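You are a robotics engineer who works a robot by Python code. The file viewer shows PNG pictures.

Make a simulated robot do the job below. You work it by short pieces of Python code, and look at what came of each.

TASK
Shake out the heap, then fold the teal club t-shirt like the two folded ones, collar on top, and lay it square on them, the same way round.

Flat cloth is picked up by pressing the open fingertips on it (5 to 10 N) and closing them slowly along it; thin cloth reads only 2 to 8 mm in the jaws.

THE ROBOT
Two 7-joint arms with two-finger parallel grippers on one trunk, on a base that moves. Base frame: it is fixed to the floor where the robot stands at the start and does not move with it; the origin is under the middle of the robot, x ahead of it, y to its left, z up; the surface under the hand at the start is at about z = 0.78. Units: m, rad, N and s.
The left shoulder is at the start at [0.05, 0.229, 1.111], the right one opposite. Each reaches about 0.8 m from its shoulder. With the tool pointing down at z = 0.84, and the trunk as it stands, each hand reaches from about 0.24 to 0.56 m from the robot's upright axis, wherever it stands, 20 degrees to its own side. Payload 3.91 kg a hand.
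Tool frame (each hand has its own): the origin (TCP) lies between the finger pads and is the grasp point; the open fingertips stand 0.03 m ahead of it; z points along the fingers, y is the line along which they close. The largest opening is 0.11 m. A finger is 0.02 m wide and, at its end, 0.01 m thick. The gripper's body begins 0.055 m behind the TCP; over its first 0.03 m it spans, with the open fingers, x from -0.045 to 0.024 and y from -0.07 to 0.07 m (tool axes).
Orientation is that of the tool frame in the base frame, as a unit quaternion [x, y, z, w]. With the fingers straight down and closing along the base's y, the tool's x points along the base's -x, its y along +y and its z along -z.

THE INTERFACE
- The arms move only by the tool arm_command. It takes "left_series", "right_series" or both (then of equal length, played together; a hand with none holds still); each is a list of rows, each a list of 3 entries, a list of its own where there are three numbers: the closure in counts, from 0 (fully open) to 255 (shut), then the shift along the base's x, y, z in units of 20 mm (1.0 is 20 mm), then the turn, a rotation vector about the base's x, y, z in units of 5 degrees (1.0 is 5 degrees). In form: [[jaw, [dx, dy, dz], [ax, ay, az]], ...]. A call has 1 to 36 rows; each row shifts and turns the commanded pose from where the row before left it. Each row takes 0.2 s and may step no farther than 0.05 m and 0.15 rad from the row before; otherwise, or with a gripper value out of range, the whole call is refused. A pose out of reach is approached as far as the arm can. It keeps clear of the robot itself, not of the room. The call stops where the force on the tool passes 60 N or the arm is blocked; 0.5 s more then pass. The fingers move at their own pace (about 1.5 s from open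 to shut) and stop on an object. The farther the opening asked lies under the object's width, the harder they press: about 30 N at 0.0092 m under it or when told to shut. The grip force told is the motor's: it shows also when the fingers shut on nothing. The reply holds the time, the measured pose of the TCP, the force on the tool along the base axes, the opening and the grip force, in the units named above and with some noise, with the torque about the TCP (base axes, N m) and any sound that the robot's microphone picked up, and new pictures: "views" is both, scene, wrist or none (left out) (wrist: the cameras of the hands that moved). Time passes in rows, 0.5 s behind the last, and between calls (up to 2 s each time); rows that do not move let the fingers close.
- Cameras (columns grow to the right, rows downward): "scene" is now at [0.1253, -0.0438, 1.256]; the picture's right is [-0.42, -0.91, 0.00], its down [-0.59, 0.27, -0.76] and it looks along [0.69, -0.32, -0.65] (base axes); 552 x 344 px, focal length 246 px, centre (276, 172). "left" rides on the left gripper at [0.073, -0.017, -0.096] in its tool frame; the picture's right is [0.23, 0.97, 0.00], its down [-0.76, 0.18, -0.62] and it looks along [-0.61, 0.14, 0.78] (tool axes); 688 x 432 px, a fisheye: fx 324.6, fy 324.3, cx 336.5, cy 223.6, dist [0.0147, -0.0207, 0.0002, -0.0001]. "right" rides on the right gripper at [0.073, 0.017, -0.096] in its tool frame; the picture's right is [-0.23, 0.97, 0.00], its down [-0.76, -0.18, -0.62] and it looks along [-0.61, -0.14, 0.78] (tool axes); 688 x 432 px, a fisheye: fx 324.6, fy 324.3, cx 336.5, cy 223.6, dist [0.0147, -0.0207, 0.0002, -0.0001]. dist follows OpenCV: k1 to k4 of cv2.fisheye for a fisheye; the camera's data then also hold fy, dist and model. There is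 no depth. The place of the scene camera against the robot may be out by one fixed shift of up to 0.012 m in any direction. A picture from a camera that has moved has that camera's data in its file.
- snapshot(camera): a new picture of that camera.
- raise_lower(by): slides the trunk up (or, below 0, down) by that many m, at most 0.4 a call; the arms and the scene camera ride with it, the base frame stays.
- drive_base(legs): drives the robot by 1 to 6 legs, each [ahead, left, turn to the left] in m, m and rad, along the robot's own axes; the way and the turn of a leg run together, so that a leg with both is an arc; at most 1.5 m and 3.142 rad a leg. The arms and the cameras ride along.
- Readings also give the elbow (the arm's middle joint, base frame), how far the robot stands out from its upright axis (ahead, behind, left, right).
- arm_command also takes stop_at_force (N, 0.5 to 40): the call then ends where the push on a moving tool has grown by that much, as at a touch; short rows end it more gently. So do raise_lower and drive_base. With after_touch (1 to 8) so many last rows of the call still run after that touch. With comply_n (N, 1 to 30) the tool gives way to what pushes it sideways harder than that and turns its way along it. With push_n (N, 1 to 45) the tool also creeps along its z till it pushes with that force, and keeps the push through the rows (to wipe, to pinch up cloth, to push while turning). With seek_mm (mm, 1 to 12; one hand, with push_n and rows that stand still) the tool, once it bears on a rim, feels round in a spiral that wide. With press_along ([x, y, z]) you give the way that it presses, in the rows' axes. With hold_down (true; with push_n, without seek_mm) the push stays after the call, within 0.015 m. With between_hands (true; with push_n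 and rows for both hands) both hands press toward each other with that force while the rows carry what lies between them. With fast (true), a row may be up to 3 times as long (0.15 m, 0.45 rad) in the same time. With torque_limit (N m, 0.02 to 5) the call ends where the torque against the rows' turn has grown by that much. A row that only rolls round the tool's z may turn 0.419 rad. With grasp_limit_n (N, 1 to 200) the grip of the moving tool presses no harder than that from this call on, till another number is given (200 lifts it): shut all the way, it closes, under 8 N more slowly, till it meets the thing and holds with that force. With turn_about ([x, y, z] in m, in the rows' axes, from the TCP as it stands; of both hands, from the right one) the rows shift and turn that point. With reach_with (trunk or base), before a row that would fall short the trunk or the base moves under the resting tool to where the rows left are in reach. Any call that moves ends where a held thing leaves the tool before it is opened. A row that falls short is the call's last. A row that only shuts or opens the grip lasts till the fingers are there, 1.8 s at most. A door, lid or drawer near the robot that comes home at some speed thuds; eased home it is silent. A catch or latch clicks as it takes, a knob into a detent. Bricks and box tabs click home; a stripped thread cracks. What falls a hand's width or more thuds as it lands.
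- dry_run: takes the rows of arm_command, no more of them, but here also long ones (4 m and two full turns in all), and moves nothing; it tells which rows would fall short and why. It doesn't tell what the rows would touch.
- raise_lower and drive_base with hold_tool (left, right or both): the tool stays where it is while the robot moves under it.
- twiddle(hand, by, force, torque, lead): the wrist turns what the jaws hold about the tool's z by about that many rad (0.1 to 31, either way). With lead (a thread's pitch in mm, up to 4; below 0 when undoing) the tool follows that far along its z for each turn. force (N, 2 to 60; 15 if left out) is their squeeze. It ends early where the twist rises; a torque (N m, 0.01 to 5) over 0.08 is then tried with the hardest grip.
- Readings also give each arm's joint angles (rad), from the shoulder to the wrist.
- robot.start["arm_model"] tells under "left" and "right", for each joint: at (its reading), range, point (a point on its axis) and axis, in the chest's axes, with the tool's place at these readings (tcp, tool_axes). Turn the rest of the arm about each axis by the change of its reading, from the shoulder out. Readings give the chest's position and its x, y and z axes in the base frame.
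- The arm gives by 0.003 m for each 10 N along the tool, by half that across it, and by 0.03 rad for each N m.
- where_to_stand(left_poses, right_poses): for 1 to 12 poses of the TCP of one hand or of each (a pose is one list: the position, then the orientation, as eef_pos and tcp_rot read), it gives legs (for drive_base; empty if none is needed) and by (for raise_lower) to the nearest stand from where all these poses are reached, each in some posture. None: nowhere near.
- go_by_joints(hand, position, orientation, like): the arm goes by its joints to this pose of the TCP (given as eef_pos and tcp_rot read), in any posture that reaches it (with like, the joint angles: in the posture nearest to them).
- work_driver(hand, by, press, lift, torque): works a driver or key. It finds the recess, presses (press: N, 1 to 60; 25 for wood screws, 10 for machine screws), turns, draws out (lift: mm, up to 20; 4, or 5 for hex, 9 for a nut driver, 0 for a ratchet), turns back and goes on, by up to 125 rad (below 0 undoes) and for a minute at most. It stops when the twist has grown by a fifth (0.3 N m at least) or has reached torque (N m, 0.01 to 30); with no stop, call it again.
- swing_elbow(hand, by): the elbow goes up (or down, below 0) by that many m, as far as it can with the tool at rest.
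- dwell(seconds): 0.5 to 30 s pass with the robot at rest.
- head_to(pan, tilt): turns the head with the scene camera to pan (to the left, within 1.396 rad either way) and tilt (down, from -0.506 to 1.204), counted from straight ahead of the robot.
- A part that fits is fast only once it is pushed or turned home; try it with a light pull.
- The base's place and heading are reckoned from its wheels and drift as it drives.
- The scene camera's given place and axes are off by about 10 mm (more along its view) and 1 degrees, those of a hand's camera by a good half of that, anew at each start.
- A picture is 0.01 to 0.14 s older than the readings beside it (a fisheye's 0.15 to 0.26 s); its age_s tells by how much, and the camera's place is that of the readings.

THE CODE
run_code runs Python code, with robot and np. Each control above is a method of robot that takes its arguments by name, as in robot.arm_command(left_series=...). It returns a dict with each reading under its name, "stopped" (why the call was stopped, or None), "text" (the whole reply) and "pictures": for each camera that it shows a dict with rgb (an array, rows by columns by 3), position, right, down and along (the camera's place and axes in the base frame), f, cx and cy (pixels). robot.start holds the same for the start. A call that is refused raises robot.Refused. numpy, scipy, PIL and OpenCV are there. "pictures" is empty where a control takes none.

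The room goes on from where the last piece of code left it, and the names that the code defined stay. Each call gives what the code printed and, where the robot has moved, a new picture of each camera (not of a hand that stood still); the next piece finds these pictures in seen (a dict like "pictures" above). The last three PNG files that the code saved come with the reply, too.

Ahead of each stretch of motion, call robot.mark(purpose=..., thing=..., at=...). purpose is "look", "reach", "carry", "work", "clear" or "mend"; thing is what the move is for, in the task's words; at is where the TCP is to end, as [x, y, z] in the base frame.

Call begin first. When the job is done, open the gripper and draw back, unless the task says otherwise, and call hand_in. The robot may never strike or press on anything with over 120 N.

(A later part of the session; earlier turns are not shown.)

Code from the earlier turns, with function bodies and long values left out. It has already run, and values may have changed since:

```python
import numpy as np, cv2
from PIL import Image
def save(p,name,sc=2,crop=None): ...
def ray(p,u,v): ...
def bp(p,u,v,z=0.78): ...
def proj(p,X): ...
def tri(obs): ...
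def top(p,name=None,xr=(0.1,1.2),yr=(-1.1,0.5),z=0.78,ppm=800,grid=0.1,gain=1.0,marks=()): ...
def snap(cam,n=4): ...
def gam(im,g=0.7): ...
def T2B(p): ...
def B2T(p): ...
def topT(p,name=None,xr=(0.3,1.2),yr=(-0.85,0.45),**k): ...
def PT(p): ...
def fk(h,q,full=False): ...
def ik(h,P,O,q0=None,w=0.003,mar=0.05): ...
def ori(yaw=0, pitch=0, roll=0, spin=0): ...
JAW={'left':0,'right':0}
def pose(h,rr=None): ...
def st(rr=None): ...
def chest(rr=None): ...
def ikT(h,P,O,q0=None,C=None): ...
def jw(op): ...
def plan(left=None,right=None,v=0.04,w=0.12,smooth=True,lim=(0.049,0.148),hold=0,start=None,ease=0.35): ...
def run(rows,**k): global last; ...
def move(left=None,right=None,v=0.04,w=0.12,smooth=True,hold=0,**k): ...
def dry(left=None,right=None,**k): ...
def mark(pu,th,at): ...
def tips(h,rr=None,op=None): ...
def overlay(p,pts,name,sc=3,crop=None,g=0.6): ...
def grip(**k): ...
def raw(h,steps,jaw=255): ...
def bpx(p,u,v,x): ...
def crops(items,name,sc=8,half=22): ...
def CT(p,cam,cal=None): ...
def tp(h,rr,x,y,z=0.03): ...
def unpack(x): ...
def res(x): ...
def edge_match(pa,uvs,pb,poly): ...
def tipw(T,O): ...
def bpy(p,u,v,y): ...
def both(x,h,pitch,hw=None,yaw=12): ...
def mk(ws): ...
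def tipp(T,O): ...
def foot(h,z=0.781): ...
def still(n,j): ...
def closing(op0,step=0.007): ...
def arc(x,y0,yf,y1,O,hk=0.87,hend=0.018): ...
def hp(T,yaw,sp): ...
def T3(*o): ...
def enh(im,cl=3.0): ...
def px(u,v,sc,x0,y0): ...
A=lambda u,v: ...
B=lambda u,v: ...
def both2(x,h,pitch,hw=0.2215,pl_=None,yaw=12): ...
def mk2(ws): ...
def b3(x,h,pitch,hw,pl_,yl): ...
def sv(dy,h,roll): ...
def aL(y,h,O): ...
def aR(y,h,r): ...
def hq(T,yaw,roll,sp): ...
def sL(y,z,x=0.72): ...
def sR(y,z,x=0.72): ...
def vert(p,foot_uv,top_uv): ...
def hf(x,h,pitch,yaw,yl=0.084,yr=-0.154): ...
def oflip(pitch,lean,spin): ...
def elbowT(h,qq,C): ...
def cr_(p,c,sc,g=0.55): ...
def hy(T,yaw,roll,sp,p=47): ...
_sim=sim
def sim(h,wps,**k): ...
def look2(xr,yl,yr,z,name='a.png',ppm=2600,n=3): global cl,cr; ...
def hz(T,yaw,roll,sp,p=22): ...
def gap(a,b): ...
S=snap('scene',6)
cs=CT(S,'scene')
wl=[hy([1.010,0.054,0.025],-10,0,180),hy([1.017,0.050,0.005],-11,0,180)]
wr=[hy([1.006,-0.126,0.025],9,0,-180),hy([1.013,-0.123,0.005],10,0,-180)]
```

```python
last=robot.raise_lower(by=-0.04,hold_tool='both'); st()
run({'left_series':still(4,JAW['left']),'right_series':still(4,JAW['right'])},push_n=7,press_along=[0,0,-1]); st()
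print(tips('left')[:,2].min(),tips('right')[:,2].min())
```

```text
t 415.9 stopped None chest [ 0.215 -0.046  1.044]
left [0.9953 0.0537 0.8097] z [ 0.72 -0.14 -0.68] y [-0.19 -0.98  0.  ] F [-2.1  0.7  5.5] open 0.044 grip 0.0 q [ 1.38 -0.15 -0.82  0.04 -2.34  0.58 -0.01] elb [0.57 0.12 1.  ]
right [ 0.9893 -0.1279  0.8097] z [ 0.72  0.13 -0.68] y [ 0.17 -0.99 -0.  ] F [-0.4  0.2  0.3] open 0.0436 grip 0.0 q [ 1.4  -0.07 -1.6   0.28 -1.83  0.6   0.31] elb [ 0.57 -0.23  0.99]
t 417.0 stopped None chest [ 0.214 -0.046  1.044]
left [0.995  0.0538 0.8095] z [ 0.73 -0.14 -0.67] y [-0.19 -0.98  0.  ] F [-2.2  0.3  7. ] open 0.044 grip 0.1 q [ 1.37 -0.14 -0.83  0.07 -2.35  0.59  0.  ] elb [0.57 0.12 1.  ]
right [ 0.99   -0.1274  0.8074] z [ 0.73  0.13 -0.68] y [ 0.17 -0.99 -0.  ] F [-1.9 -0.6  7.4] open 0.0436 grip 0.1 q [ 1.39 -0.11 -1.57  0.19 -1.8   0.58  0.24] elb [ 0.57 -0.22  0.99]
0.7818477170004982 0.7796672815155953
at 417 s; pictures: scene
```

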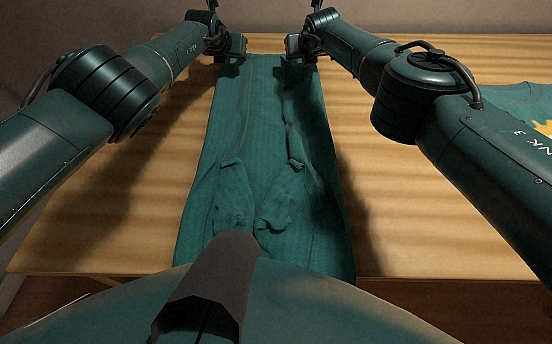

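```python
mark('work','teal club t-shirt (fold in half)',[0.43,-0.035,0.83])
def clr(s): return [[jw(o),(T2B([-0.001,s*0.0022,0])/0.02).tolist(),[0,0,0]] for o in(0.036,0.028,0.020,0.012)]+[[255,[0,0,0],[0,0,0]]]*2
run({'left_series':clr(-1),'right_series':clr(1)},push_n=7,press_along=[0,0,-1]); st()
wl=[hy([1.0,0.044,0.03],-11,0,180)]; wr=[hy([0.997,-0.117,0.03],10,0,-180)]
print(gap(wl[0],wr[0]))
move(left=wl,right=wr,v=0.012,hold=2); st()
look2((0.92,1.08),(-0.06,0.16),(-0.22,0.0),0.80,ppm=3200)
```

```text
t 418.1 stopped None chest [ 0.214 -0.046  1.044]
left [0.9939 0.0461 0.8093] z [ 0.72 -0.14 -0.67] y [-0.19 -0.98  0.  ] F [-0.9  1.6  7.4] open 0.0117 grip 2.2 q [ 1.37 -0.15 -0.84  0.07 -2.35  0.59  0.02] elb [0.57 0.12 1.  ]
right [ 0.9863 -0.1198  0.8071] z [ 0.73  0.13 -0.67] y [ 0.17 -0.99 -0.  ] F [ 0.9 -1.6  7.3] open 0.0123 grip 2.8 q [ 1.4  -0.06 -1.63  0.33 -1.87  0.58  0.4 ] elb [ 0.57 -0.24  0.99]
0.036
t 420.2 stopped None chest [ 0.215 -0.046  1.043]
left [0.9757 0.0479 0.8326] z [ 0.71 -0.14 -0.69] y [-0.19 -0.98  0.01] F [-0.2 -0.7 -0.1] open 0.004 grip 30.1 q [ 1.17  0.   -0.61  0.65 -2.73  0.92  0.22] elb [0.56 0.17 0.94]
right [ 0.9745 -0.1195  0.832 ] z [ 0.71  0.12 -0.69] y [ 0.17 -0.99  0.  ] F [ 0.   0.6 -0.2] open 0.0044 grip 30.5 q [ 1.47  0.07 -1.68  0.6  -1.95  0.69  0.59] elb [ 0.57 -0.28  1.01]
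at 420 s; pictures: scene, right, left, a.png
```

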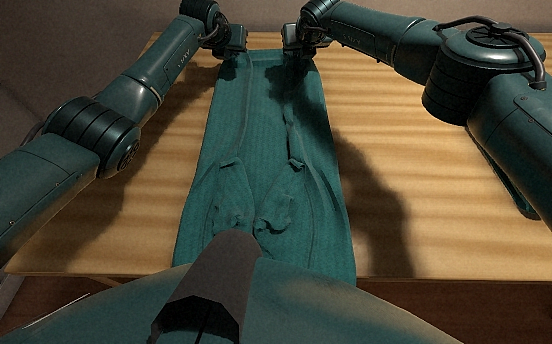

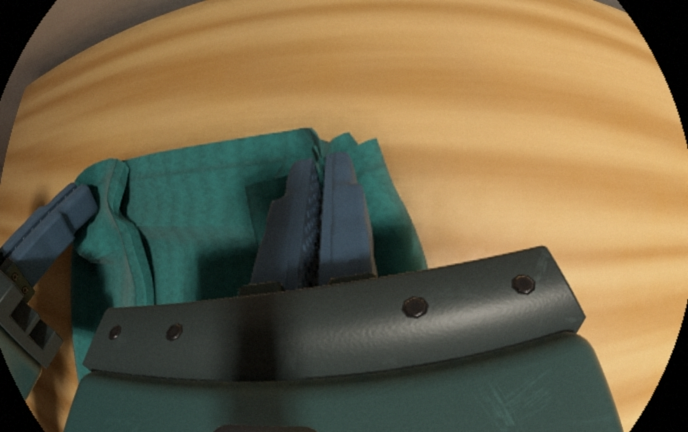

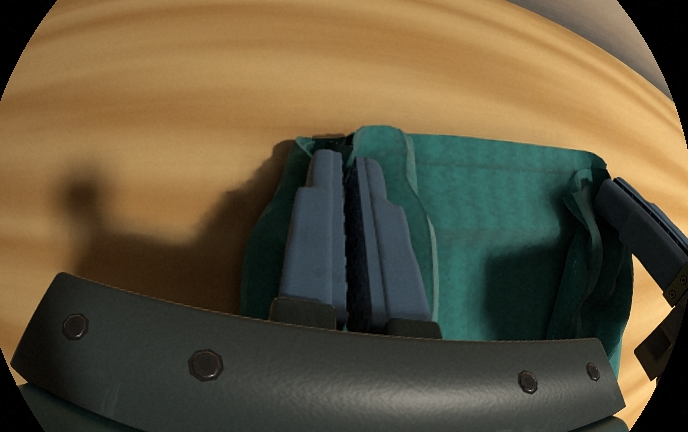

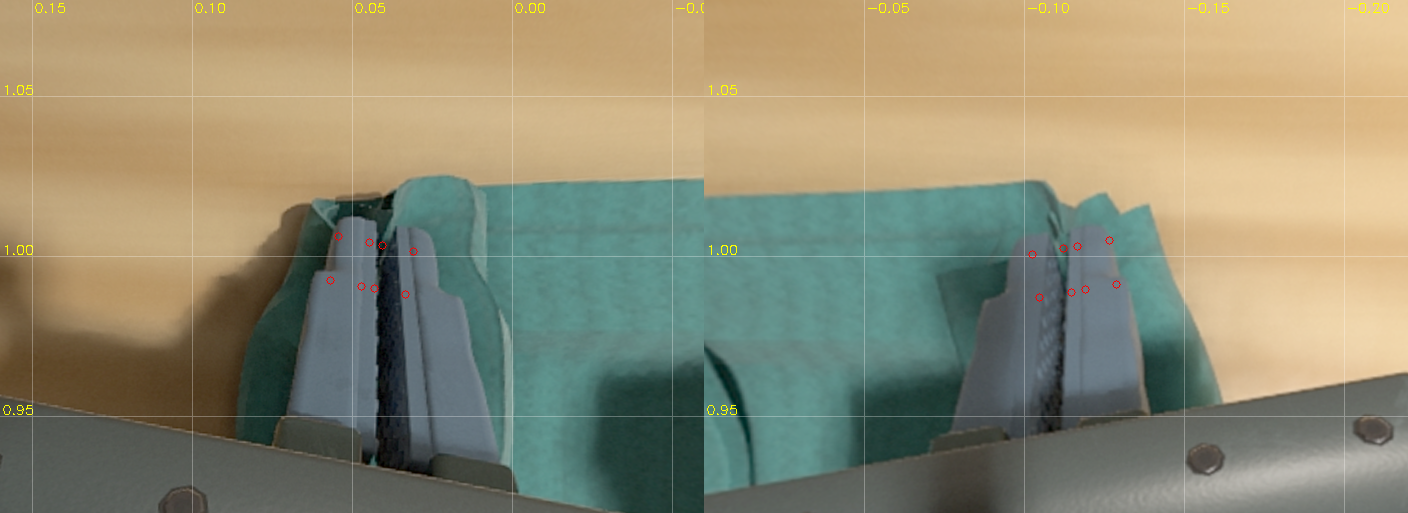

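```python
Y=(0.046,-0.119)
W=[hf(0.975,0.08,48,11,*Y),hf(0.935,0.145,50,12,*Y),hf(0.865,0.228,53,13,*Y)]
C=B2T(last['chest position'])
for i,h in enumerate(('left','right')):
    q=last[h+'_joint angles']; p0=pose(h)
    for w in W:
        q=_sim(h,[w[i]],q=q,start=p0,verbose=False); p0=w[i]; print(h,q.round(2),elbowT(h,q,C))
print([gap(*w) for w in W])
```

```text
left [ 1.12  0.08 -0.61  0.96 -2.75  1.1   0.29] [0.55 0.2  0.92]
left [ 1.1   0.15 -0.59  1.27 -2.74  1.32  0.34] [0.55 0.22 0.92]
left [ 1.12  0.21 -0.55  1.62 -2.7   1.59  0.42] [0.55 0.24 0.93]
right [ 1.57  0.22 -1.7   0.92 -2.03  0.76  0.76] [ 0.57 -0.32  1.04]
right [ 1.69  0.37 -1.69  1.24 -2.09  0.89  0.9 ] [ 0.56 -0.37  1.07]
right [ 1.84  0.52 -1.64  1.59 -2.09  1.06  1.03] [ 0.53 -0.41  1.12]
[np.float64(0.042), np.float64(0.045), np.float64(0.049)]
at 420 s; pictures: none, as the robot has not moved
```

```python
move(left=[w[0] for w in W],right=[w[1] for w in W],v=0.03); st()
last=robot.swing_elbow(hand='left',by=0.13); st()
S=snap('scene',4); save(gam(S['rgb'],0.7),'s.png',2.5)
```

```text
t 422.2 stopped None chest [ 0.216 -0.046  1.043]
left [0.8416 0.0521 1.0257] z [ 0.78 -0.17 -0.61] y [-0.22 -0.98 -0.  ] F [-0.5 -0.5 -0.5] open 0.004 grip 29.6 q [ 1.26  0.38 -0.8   1.62 -2.5   1.49  0.61] elb [0.55 0.28 0.97]
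right [ 0.8421 -0.1245  1.0261] z [ 0.78  0.18 -0.6 ] y [ 0.23 -0.97  0.  ] F [ 0.1  0.2 -0.7] open 0.0044 grip 29.6 q [ 1.84  0.52 -1.62  1.59 -2.09  1.06  1.02] elb [ 0.53 -0.41  1.12]
t 423.7 stopped None chest [ 0.216 -0.046  1.043]
left [0.8418 0.0512 1.0258] z [ 0.78 -0.18 -0.6 ] y [-0.22 -0.97 -0.  ] F [-0.3 -0.2 -0.5] open 0.004 grip 30.1 q [ 1.74  0.57 -1.5   1.62 -2.13  1.12  0.95] elb [0.53 0.33 1.09]
right [ 0.8423 -0.1246  1.026 ] z [ 0.78  0.18 -0.6 ] y [ 0.23 -0.97  0.  ] F [-0.2  0.3 -0.7] open 0.0044 grip 30.3 q [ 1.85  0.52 -1.65  1.59 -2.08  1.05  1.03] elb [ 0.53 -0.41  1.12]
at 424 s; pictures: scene, right, left, s.png
```

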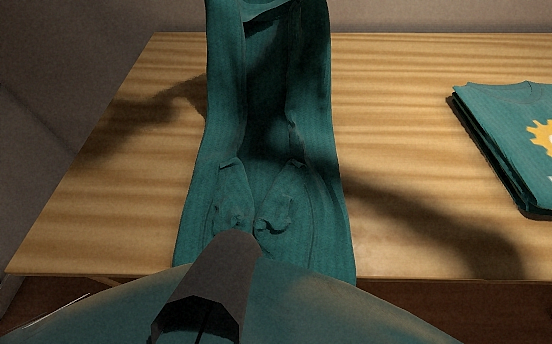

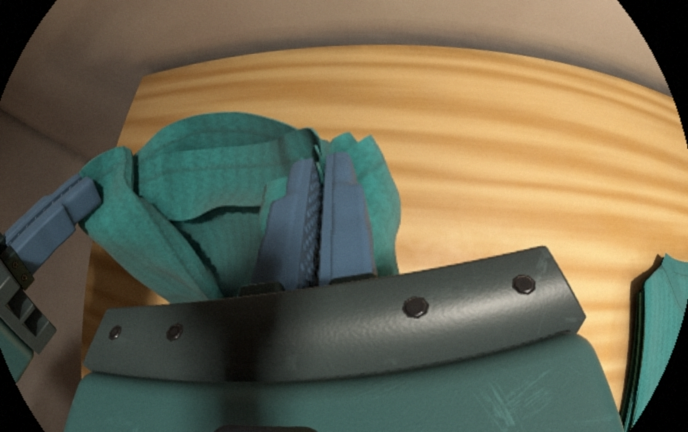

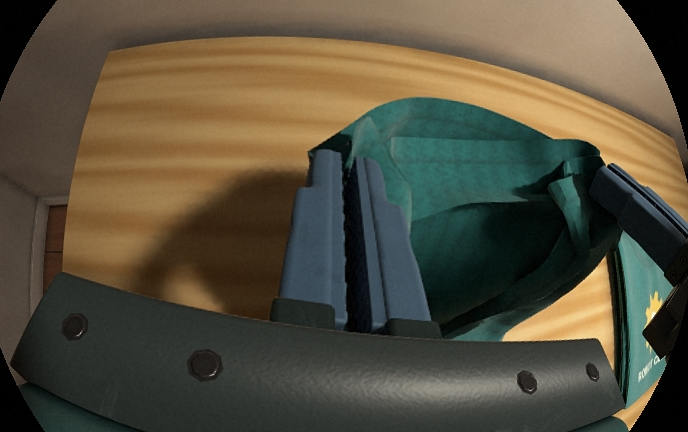

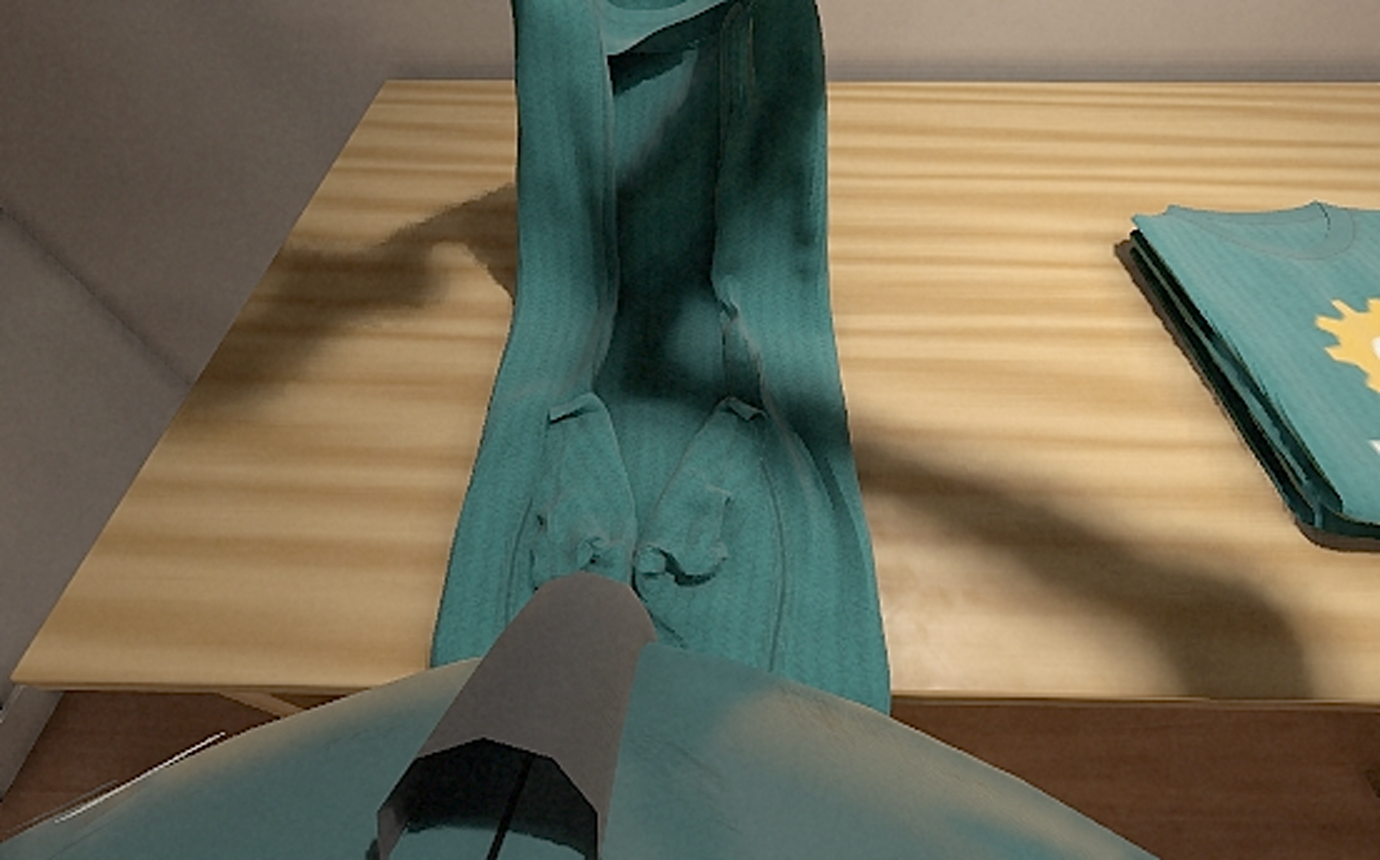

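```python
Y=(0.050,-0.123)
w=hf(0.835,0.258,57,15,*Y)
move(left=[w[0]],right=[w[1]],v=0.03)
last=robot.drive_base(legs=[[-0.255,0,0]]); st()
Y=(0.056,-0.129)
W=[hf(0.525,0.19,60,22,*Y),hf(0.48,0.115,62,29,*Y),hf(0.452,0.062,63,33,*Y)]
C=B2T(last['chest position'])
for i,h in enumerate(('left','right')):
    q=last[h+'_joint angles']; p0=pose(h)
    for w in W:
        q=_sim(h,[w[i]],q=q,start=p0,verbose=False); p0=w[i]; print(h,q.round(2),elbowT(h,q,C))
dry([w[0] for w in W],[w[1] for w in W],v=0.025)
S=snap('scene',4); save(gam(S['rgb'],0.7),'s.png',3,crop=(130,0,420,220))
```

```text
t 427.1 stopped None chest [-0.046 -0.044  1.043]
left [0.5507 0.0518 1.0545] z [ 0.81 -0.23 -0.54] y [-0.27 -0.96  0.  ] F [-0.8 -0.3 -0.1] open 0.004 grip 29.5 q [ 1.77  0.66 -1.46  1.78 -2.15  1.14  0.99] elb [0.26 0.36 1.1 ]
right [ 0.5481 -0.1353  1.0545] z [ 0.81  0.21 -0.55] y [ 0.24 -0.97 -0.  ] F [-0.1  0.2 -0.4] open 0.0044 grip 30.1 q [ 1.89  0.61 -1.62  1.75 -2.12  1.07  1.08] elb [ 0.25 -0.44  1.13]
left [ 1.62  0.86 -1.51  2.07 -2.36  1.    1.08] [0.22 0.41 1.06]
left [ 1.42  0.98 -1.57  2.22 -2.65  0.84  1.15] [0.19 0.43 1.02]
left [ 1.    1.02 -1.32  2.25 -2.81  0.76  1.03] [0.16 0.44 0.95]
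right [ 1.76  0.77 -1.67  2.03 -2.37  0.95  1.19] [ 0.24 -0.47  1.09]
right [ 1.56  0.88 -1.72  2.19 -2.69  0.83  1.27] [ 0.22 -0.5   1.04]
right [ 1.02  0.93 -1.33  2.22 -2.81  0.81  1.01] [ 0.18 -0.51  0.94]
10 rows
every row is in reach
at 427 s; pictures: scene, right, left, s.png
```

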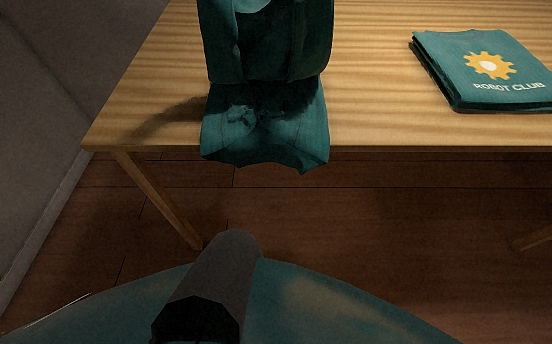

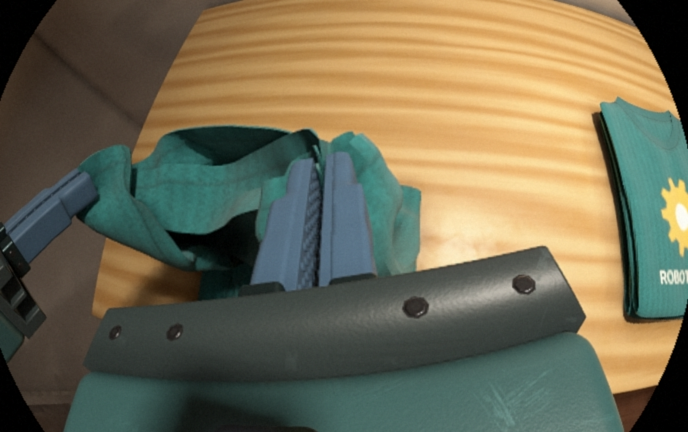

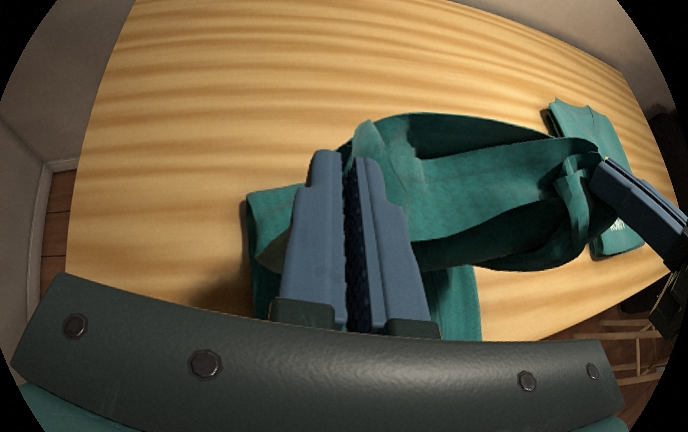

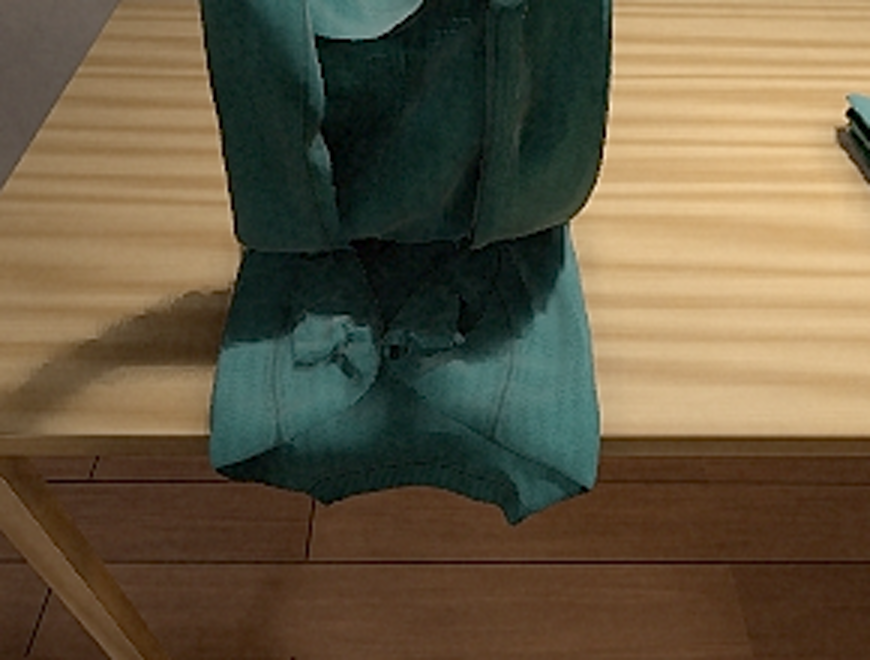

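```python
cl,cr=CT(snap('left',3),'left'),CT(snap('right',3),'right'); cs=CT(snap('scene',6),'scene')
Image.fromarray(np.concatenate([top(dict(c,rgb=gam(c['rgb'],0.6)),None,xr=(0.3,0.8),yr=(-0.28,0.22),z=0.79,ppm=1000,grid=0.05) for c in (cl,cs,cr)],1)).save('t.png')
```

```text
at 427 s; pictures: t.png
```

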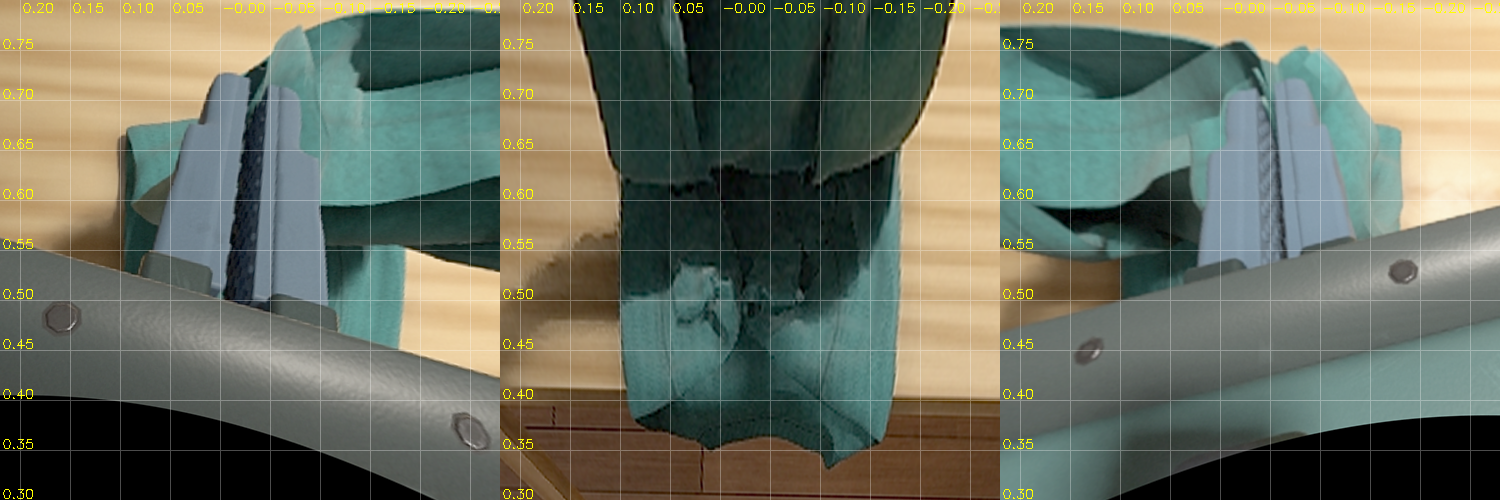

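```python
W=[hf(0.555,0.195,58,20,*Y),hf(0.485,0.122,59,28,*Y),hf(0.425,0.062,59,34,*Y)]
for i,h in enumerate(('left','right')):
    q=last[h+'_joint angles']; p0=pose(h)
    for w in W:
        q=_sim(h,[w[i]],q=q,start=p0,verbose=False); p0=w[i]; print(h,q.round(2),elbowT(h,q,C))
dry([w[0] for w in W],[w[1] for w in W],v=0.025)
move(left=[w[0] for w in W],right=[w[1] for w in W],v=0.025,hold=1); st()
cl,cr=CT(snap('left',3),'left'),CT(snap('right',3),'right'); cs=CT(snap('scene',6),'scene')
Image.fromarray(np.concatenate([top(dict(c,rgb=gam(c['rgb'],0.6)),None,xr=(0.28,0.78),yr=(-0.28,0.22),z=0.80,ppm=1000,grid=0.05) for c in (cl,cs,cr)],1)).save('t.png')
save(gam(cs['rgb'],0.7),'s.png',4,crop=(150,20,390,200))
```

```text
left [ 1.65  0.79 -1.51  1.93 -2.29  1.01  1.03] [0.24 0.39 1.06]
left [ 1.48  0.96 -1.57  2.19 -2.53  0.89  1.1 ] [0.2  0.43 1.03]
left [ 1.3   1.06 -1.63  2.34 -2.79  0.79  1.16] [0.17 0.45 1.  ]
right [ 1.78  0.7  -1.67  1.89 -2.28  0.94  1.12] [ 0.25 -0.46  1.09]
right [ 1.61  0.86 -1.72  2.16 -2.56  0.86  1.22] [ 0.22 -0.49  1.05]
right [ 1.4   0.96 -1.74  2.31 -2.81  0.81  1.24] [ 0.19 -0.52  1.01]
11 rows
every row is in reach
t 430.8 stopped None chest [-0.046 -0.044  1.044]
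left [0.4045 0.0702 0.8573] z [ 0.71 -0.48 -0.52] y [-0.56 -0.83 -0.  ] F [-0.9 -0.1 -0.1] open 0.004 grip 30.5 q [ 1.3   1.06 -1.63  2.33 -2.78  0.79  1.15] elb [0.17 0.44 1.  ]
right [ 0.4043 -0.1431  0.8572] z [ 0.71  0.48 -0.51] y [ 0.56 -0.83 -0.  ] F [ 0.   0.3 -0.4] open 0.0044 grip 29.8 q [ 1.43  0.96 -1.77  2.3  -2.83  0.8   1.28] elb [ 0.19 -0.52  1.01]
at 431 s; pictures: scene, right, left, t.png, s.png
```

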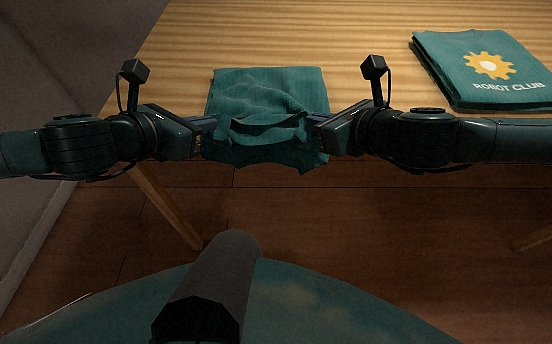

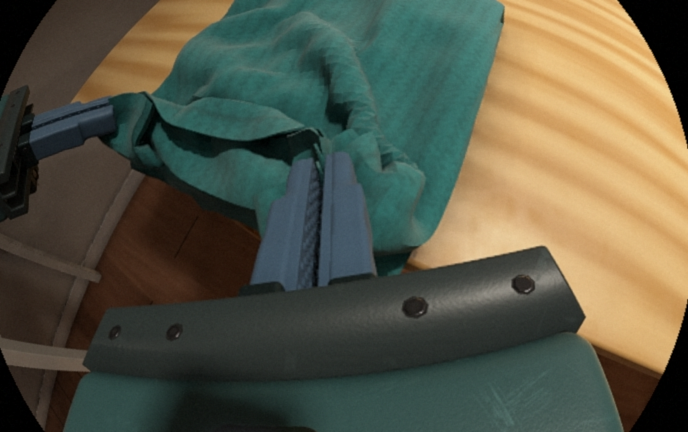

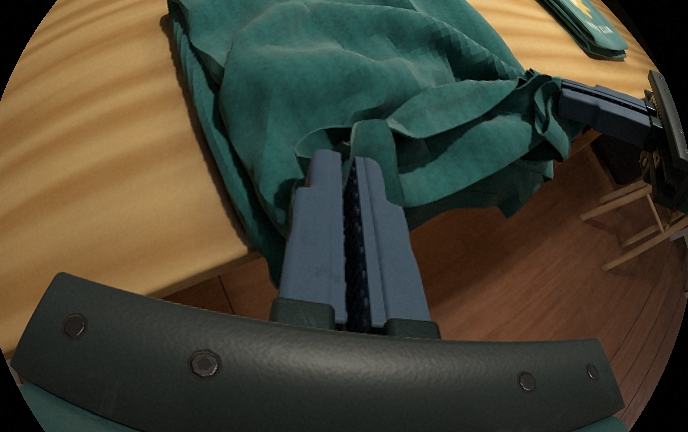

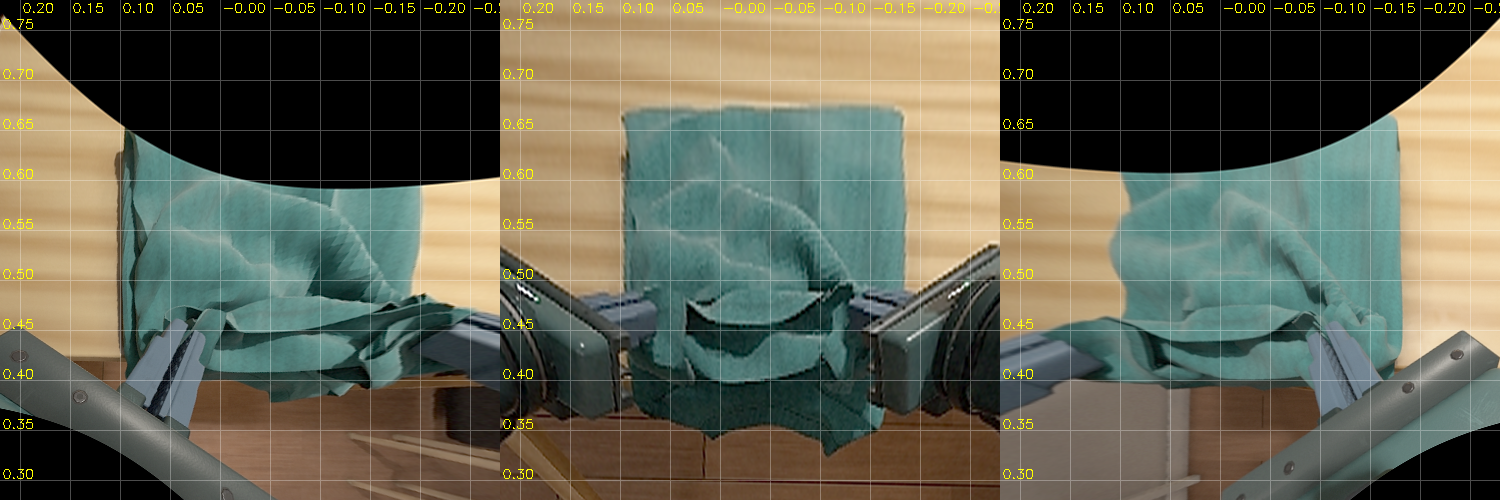

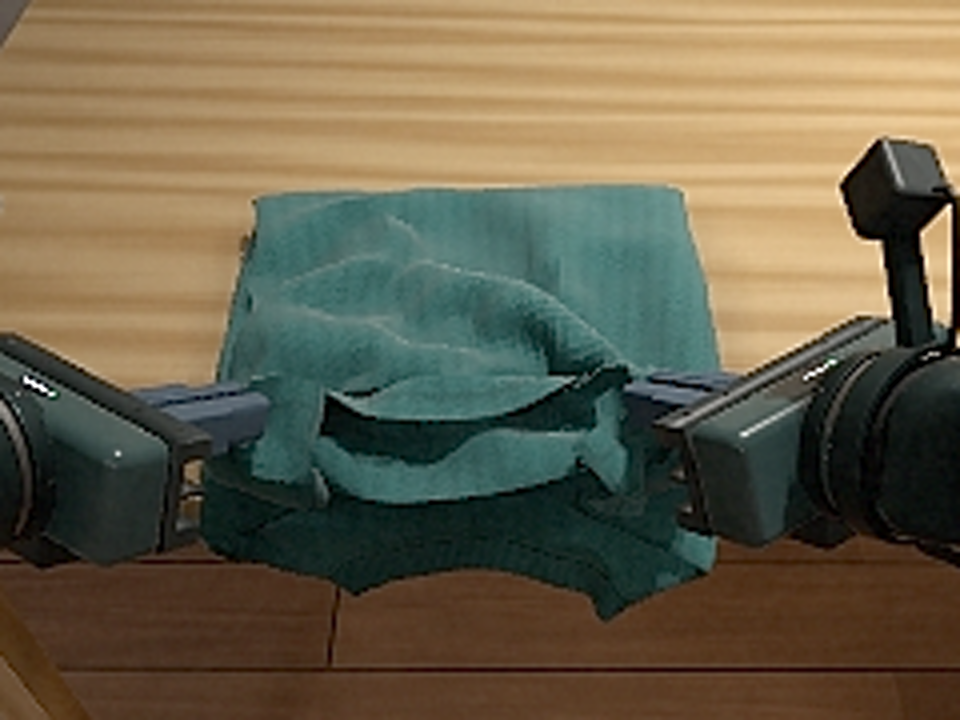

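```python
Y=(0.068,-0.139)
w1=hf(0.405,0.047,58,37,*Y)
dry([w1[0]],[w1[1]],v=0.012)
move(left=[w1[0]],right=[w1[1]],v=0.012,hold=1); st()
cs0=CT(snap('scene',6),'scene')
mark('clear','teal club t-shirt',[0.36,0.08,0.83])
grip(left=jw(0.024),right=jw(0.024)); st()
cl,cr=CT(snap('left',3),'left'),CT(snap('right',3),'right'); cs=CT(snap('scene',6),'scene')
Image.fromarray(np.concatenate([top(dict(c,rgb=gam(c['rgb'],0.6)),None,xr=(0.28,0.78),yr=(-0.28,0.22),z=0.80,ppm=1000,grid=0.05) for c in (cl,cs,cr)],1)).save('t.png')
Image.fromarray(np.hstack([cr_(c,(170,40,370,200),4,0.65) for c in (cs0,cs)])).save('s.png')
```

```text
3 rows
every row is in reach
t 431.9 stopped None chest [-0.046 -0.044  1.044]
left [0.3849 0.0838 0.8429] z [ 0.68 -0.51 -0.53] y [-0.6  -0.8   0.01] F [-0.6 -0.5 -0.1] open 0.004 grip 30.0 q [ 1.26  1.15 -1.65  2.37 -2.79  0.7   1.11] elb [0.15 0.46 1.  ]
right [ 0.3847 -0.155   0.8428] z [ 0.68  0.51 -0.53] y [ 0.6 -0.8 -0. ] F [ 0.1  0.7 -0.5] open 0.0044 grip 30.0 q [ 1.41  1.03 -1.8   2.34 -2.84  0.73  1.22] elb [ 0.17 -0.53  1.01]
t 437.3 stopped None chest [-0.046 -0.044  1.044]
left [0.3851 0.0838 0.843 ] z [ 0.68 -0.51 -0.53] y [-0.6  -0.8   0.01] F [-0.7 -0.3 -0.3] open 0.024 grip 0.1 q [ 1.26  1.15 -1.65  2.36 -2.79  0.7   1.11] elb [0.15 0.46 1.  ]
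right [ 0.3847 -0.1547  0.8428] z [ 0.67  0.51 -0.53] y [ 0.61 -0.8  -0.  ] F [-0.2  0.5 -0.3] open 0.0244 grip 0.0 q [ 1.41  1.03 -1.8   2.34 -2.83  0.72  1.21] elb [ 0.17 -0.53  1.01]
at 437 s; pictures: scene, right, left, t.png, s.png
```

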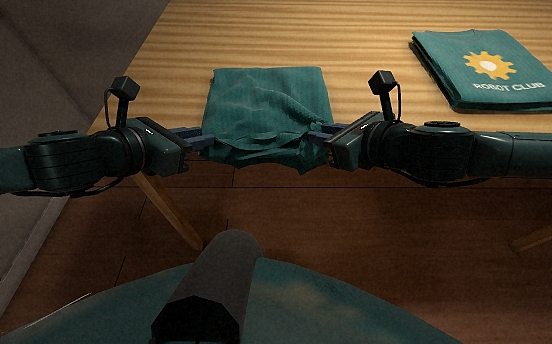

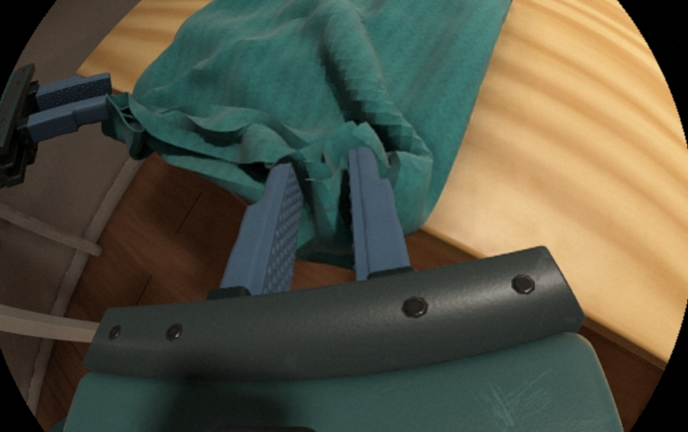

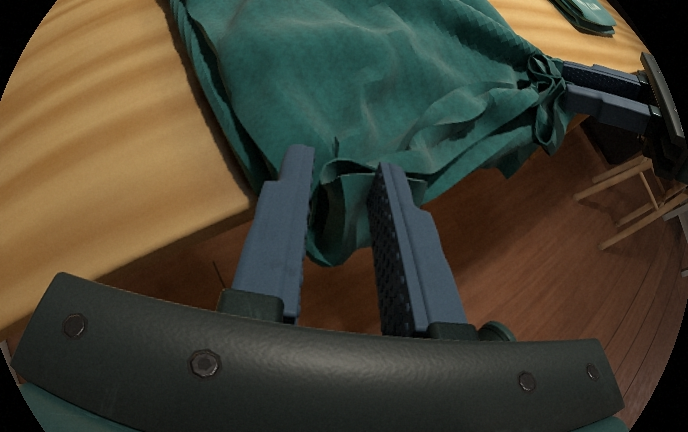

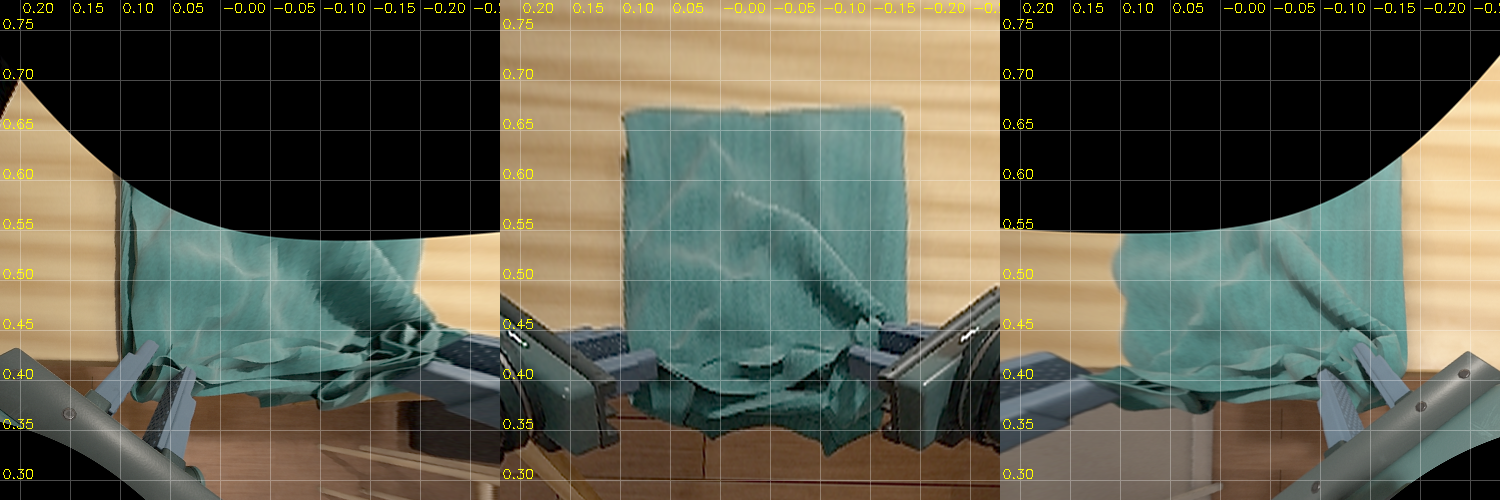

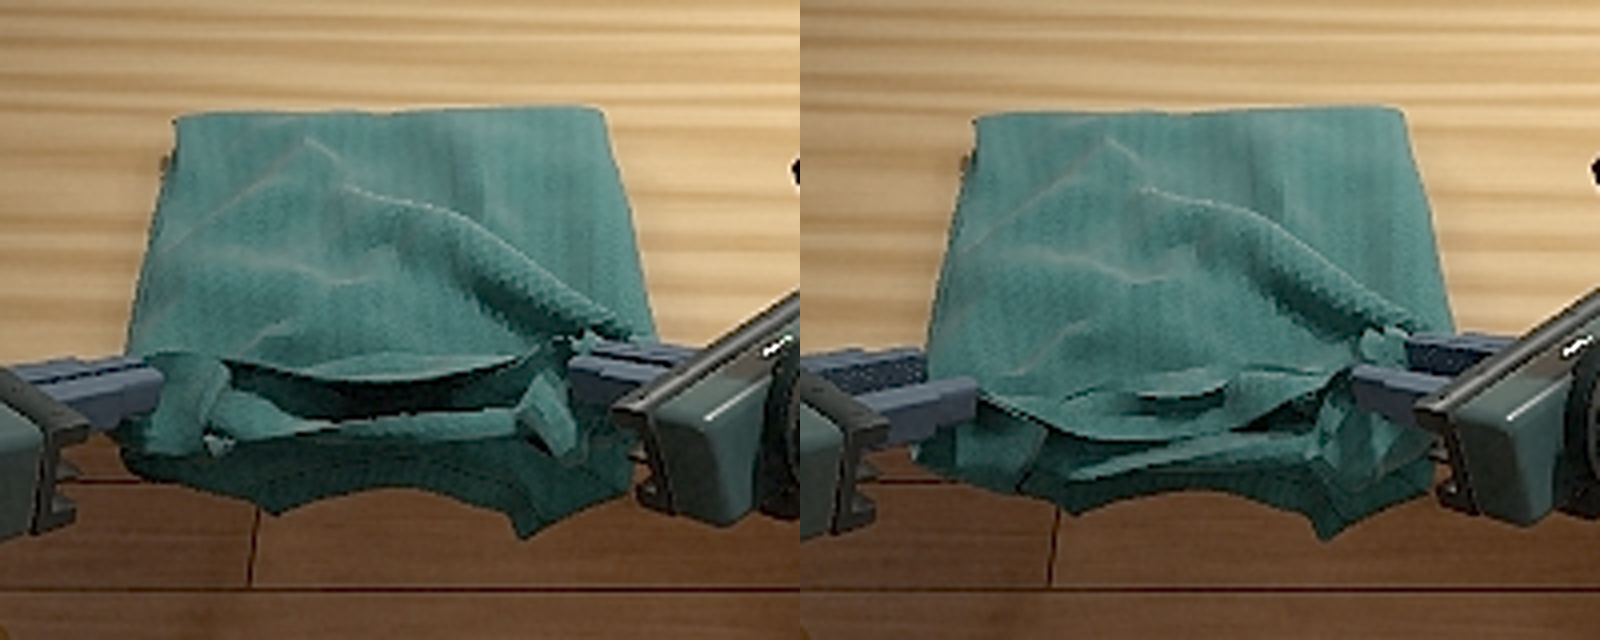

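```python
w1=hf(0.362,0.052,54,40,0.098,-0.168)
C=B2T(last['chest position'])
for i,h in enumerate(('left','right')):
    q=_sim(h,[w1[i]],verbose=False); print(h,q.round(2),elbowT(h,q,C))
dry([w1[0]],[w1[1]],v=0.014)
move(left=[w1[0]],right=[w1[1]],v=0.014,hold=2); st()
cl,cr=CT(snap('left',4),'left'),CT(snap('right',4),'right'); cs=CT(snap('scene',8),'scene')
Image.fromarray(np.concatenate([top(dict(c,rgb=gam(c['rgb'],0.6)),None,xr=(0.3,0.55),yr=(-0.24,0.16),z=0.795,ppm=2000,grid=0.05) for c in (cl,cr)],0)).save('t.png')
Image.fromarray(cr_(cs,(170,50,370,200),6,0.6)).save('s.png')
Image.fromarray(np.vstack([cr_(cl,(180,20,640,280),2.5,0.6),cr_(cr,(40,20,500,280),2.5,0.6)])).save('w.png')
```

```text
left [ 1.34  1.33 -1.71  2.46 -2.56  0.62  0.88] [0.09 0.48 1.02]
right [ 1.5   1.2  -1.87  2.46 -2.67  0.67  1.04] [ 0.13 -0.56  1.03]
4 rows
every row is in reach
t 438.7 stopped None chest [-0.046 -0.044  1.044]
left [0.3435 0.1134 0.8492] z [ 0.62 -0.52 -0.58] y [-0.64 -0.77 -0.  ] F [-0.9 -0.2 -0.1] open 0.024 grip 0.0 q [ 1.32  1.33 -1.7   2.48 -2.62  0.64  0.91] elb [0.1  0.48 1.02]
right [ 0.3435 -0.1833  0.8497] z [ 0.62  0.52 -0.59] y [ 0.64 -0.77  0.  ] F [0.1 0.  0.1] open 0.0244 grip 0.1 q [ 1.51  1.2  -1.89  2.47 -2.7   0.68  1.07] elb [ 0.13 -0.56  1.03]
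at 440 s; pictures: scene, right, left, t.png, s.png, w.png
```

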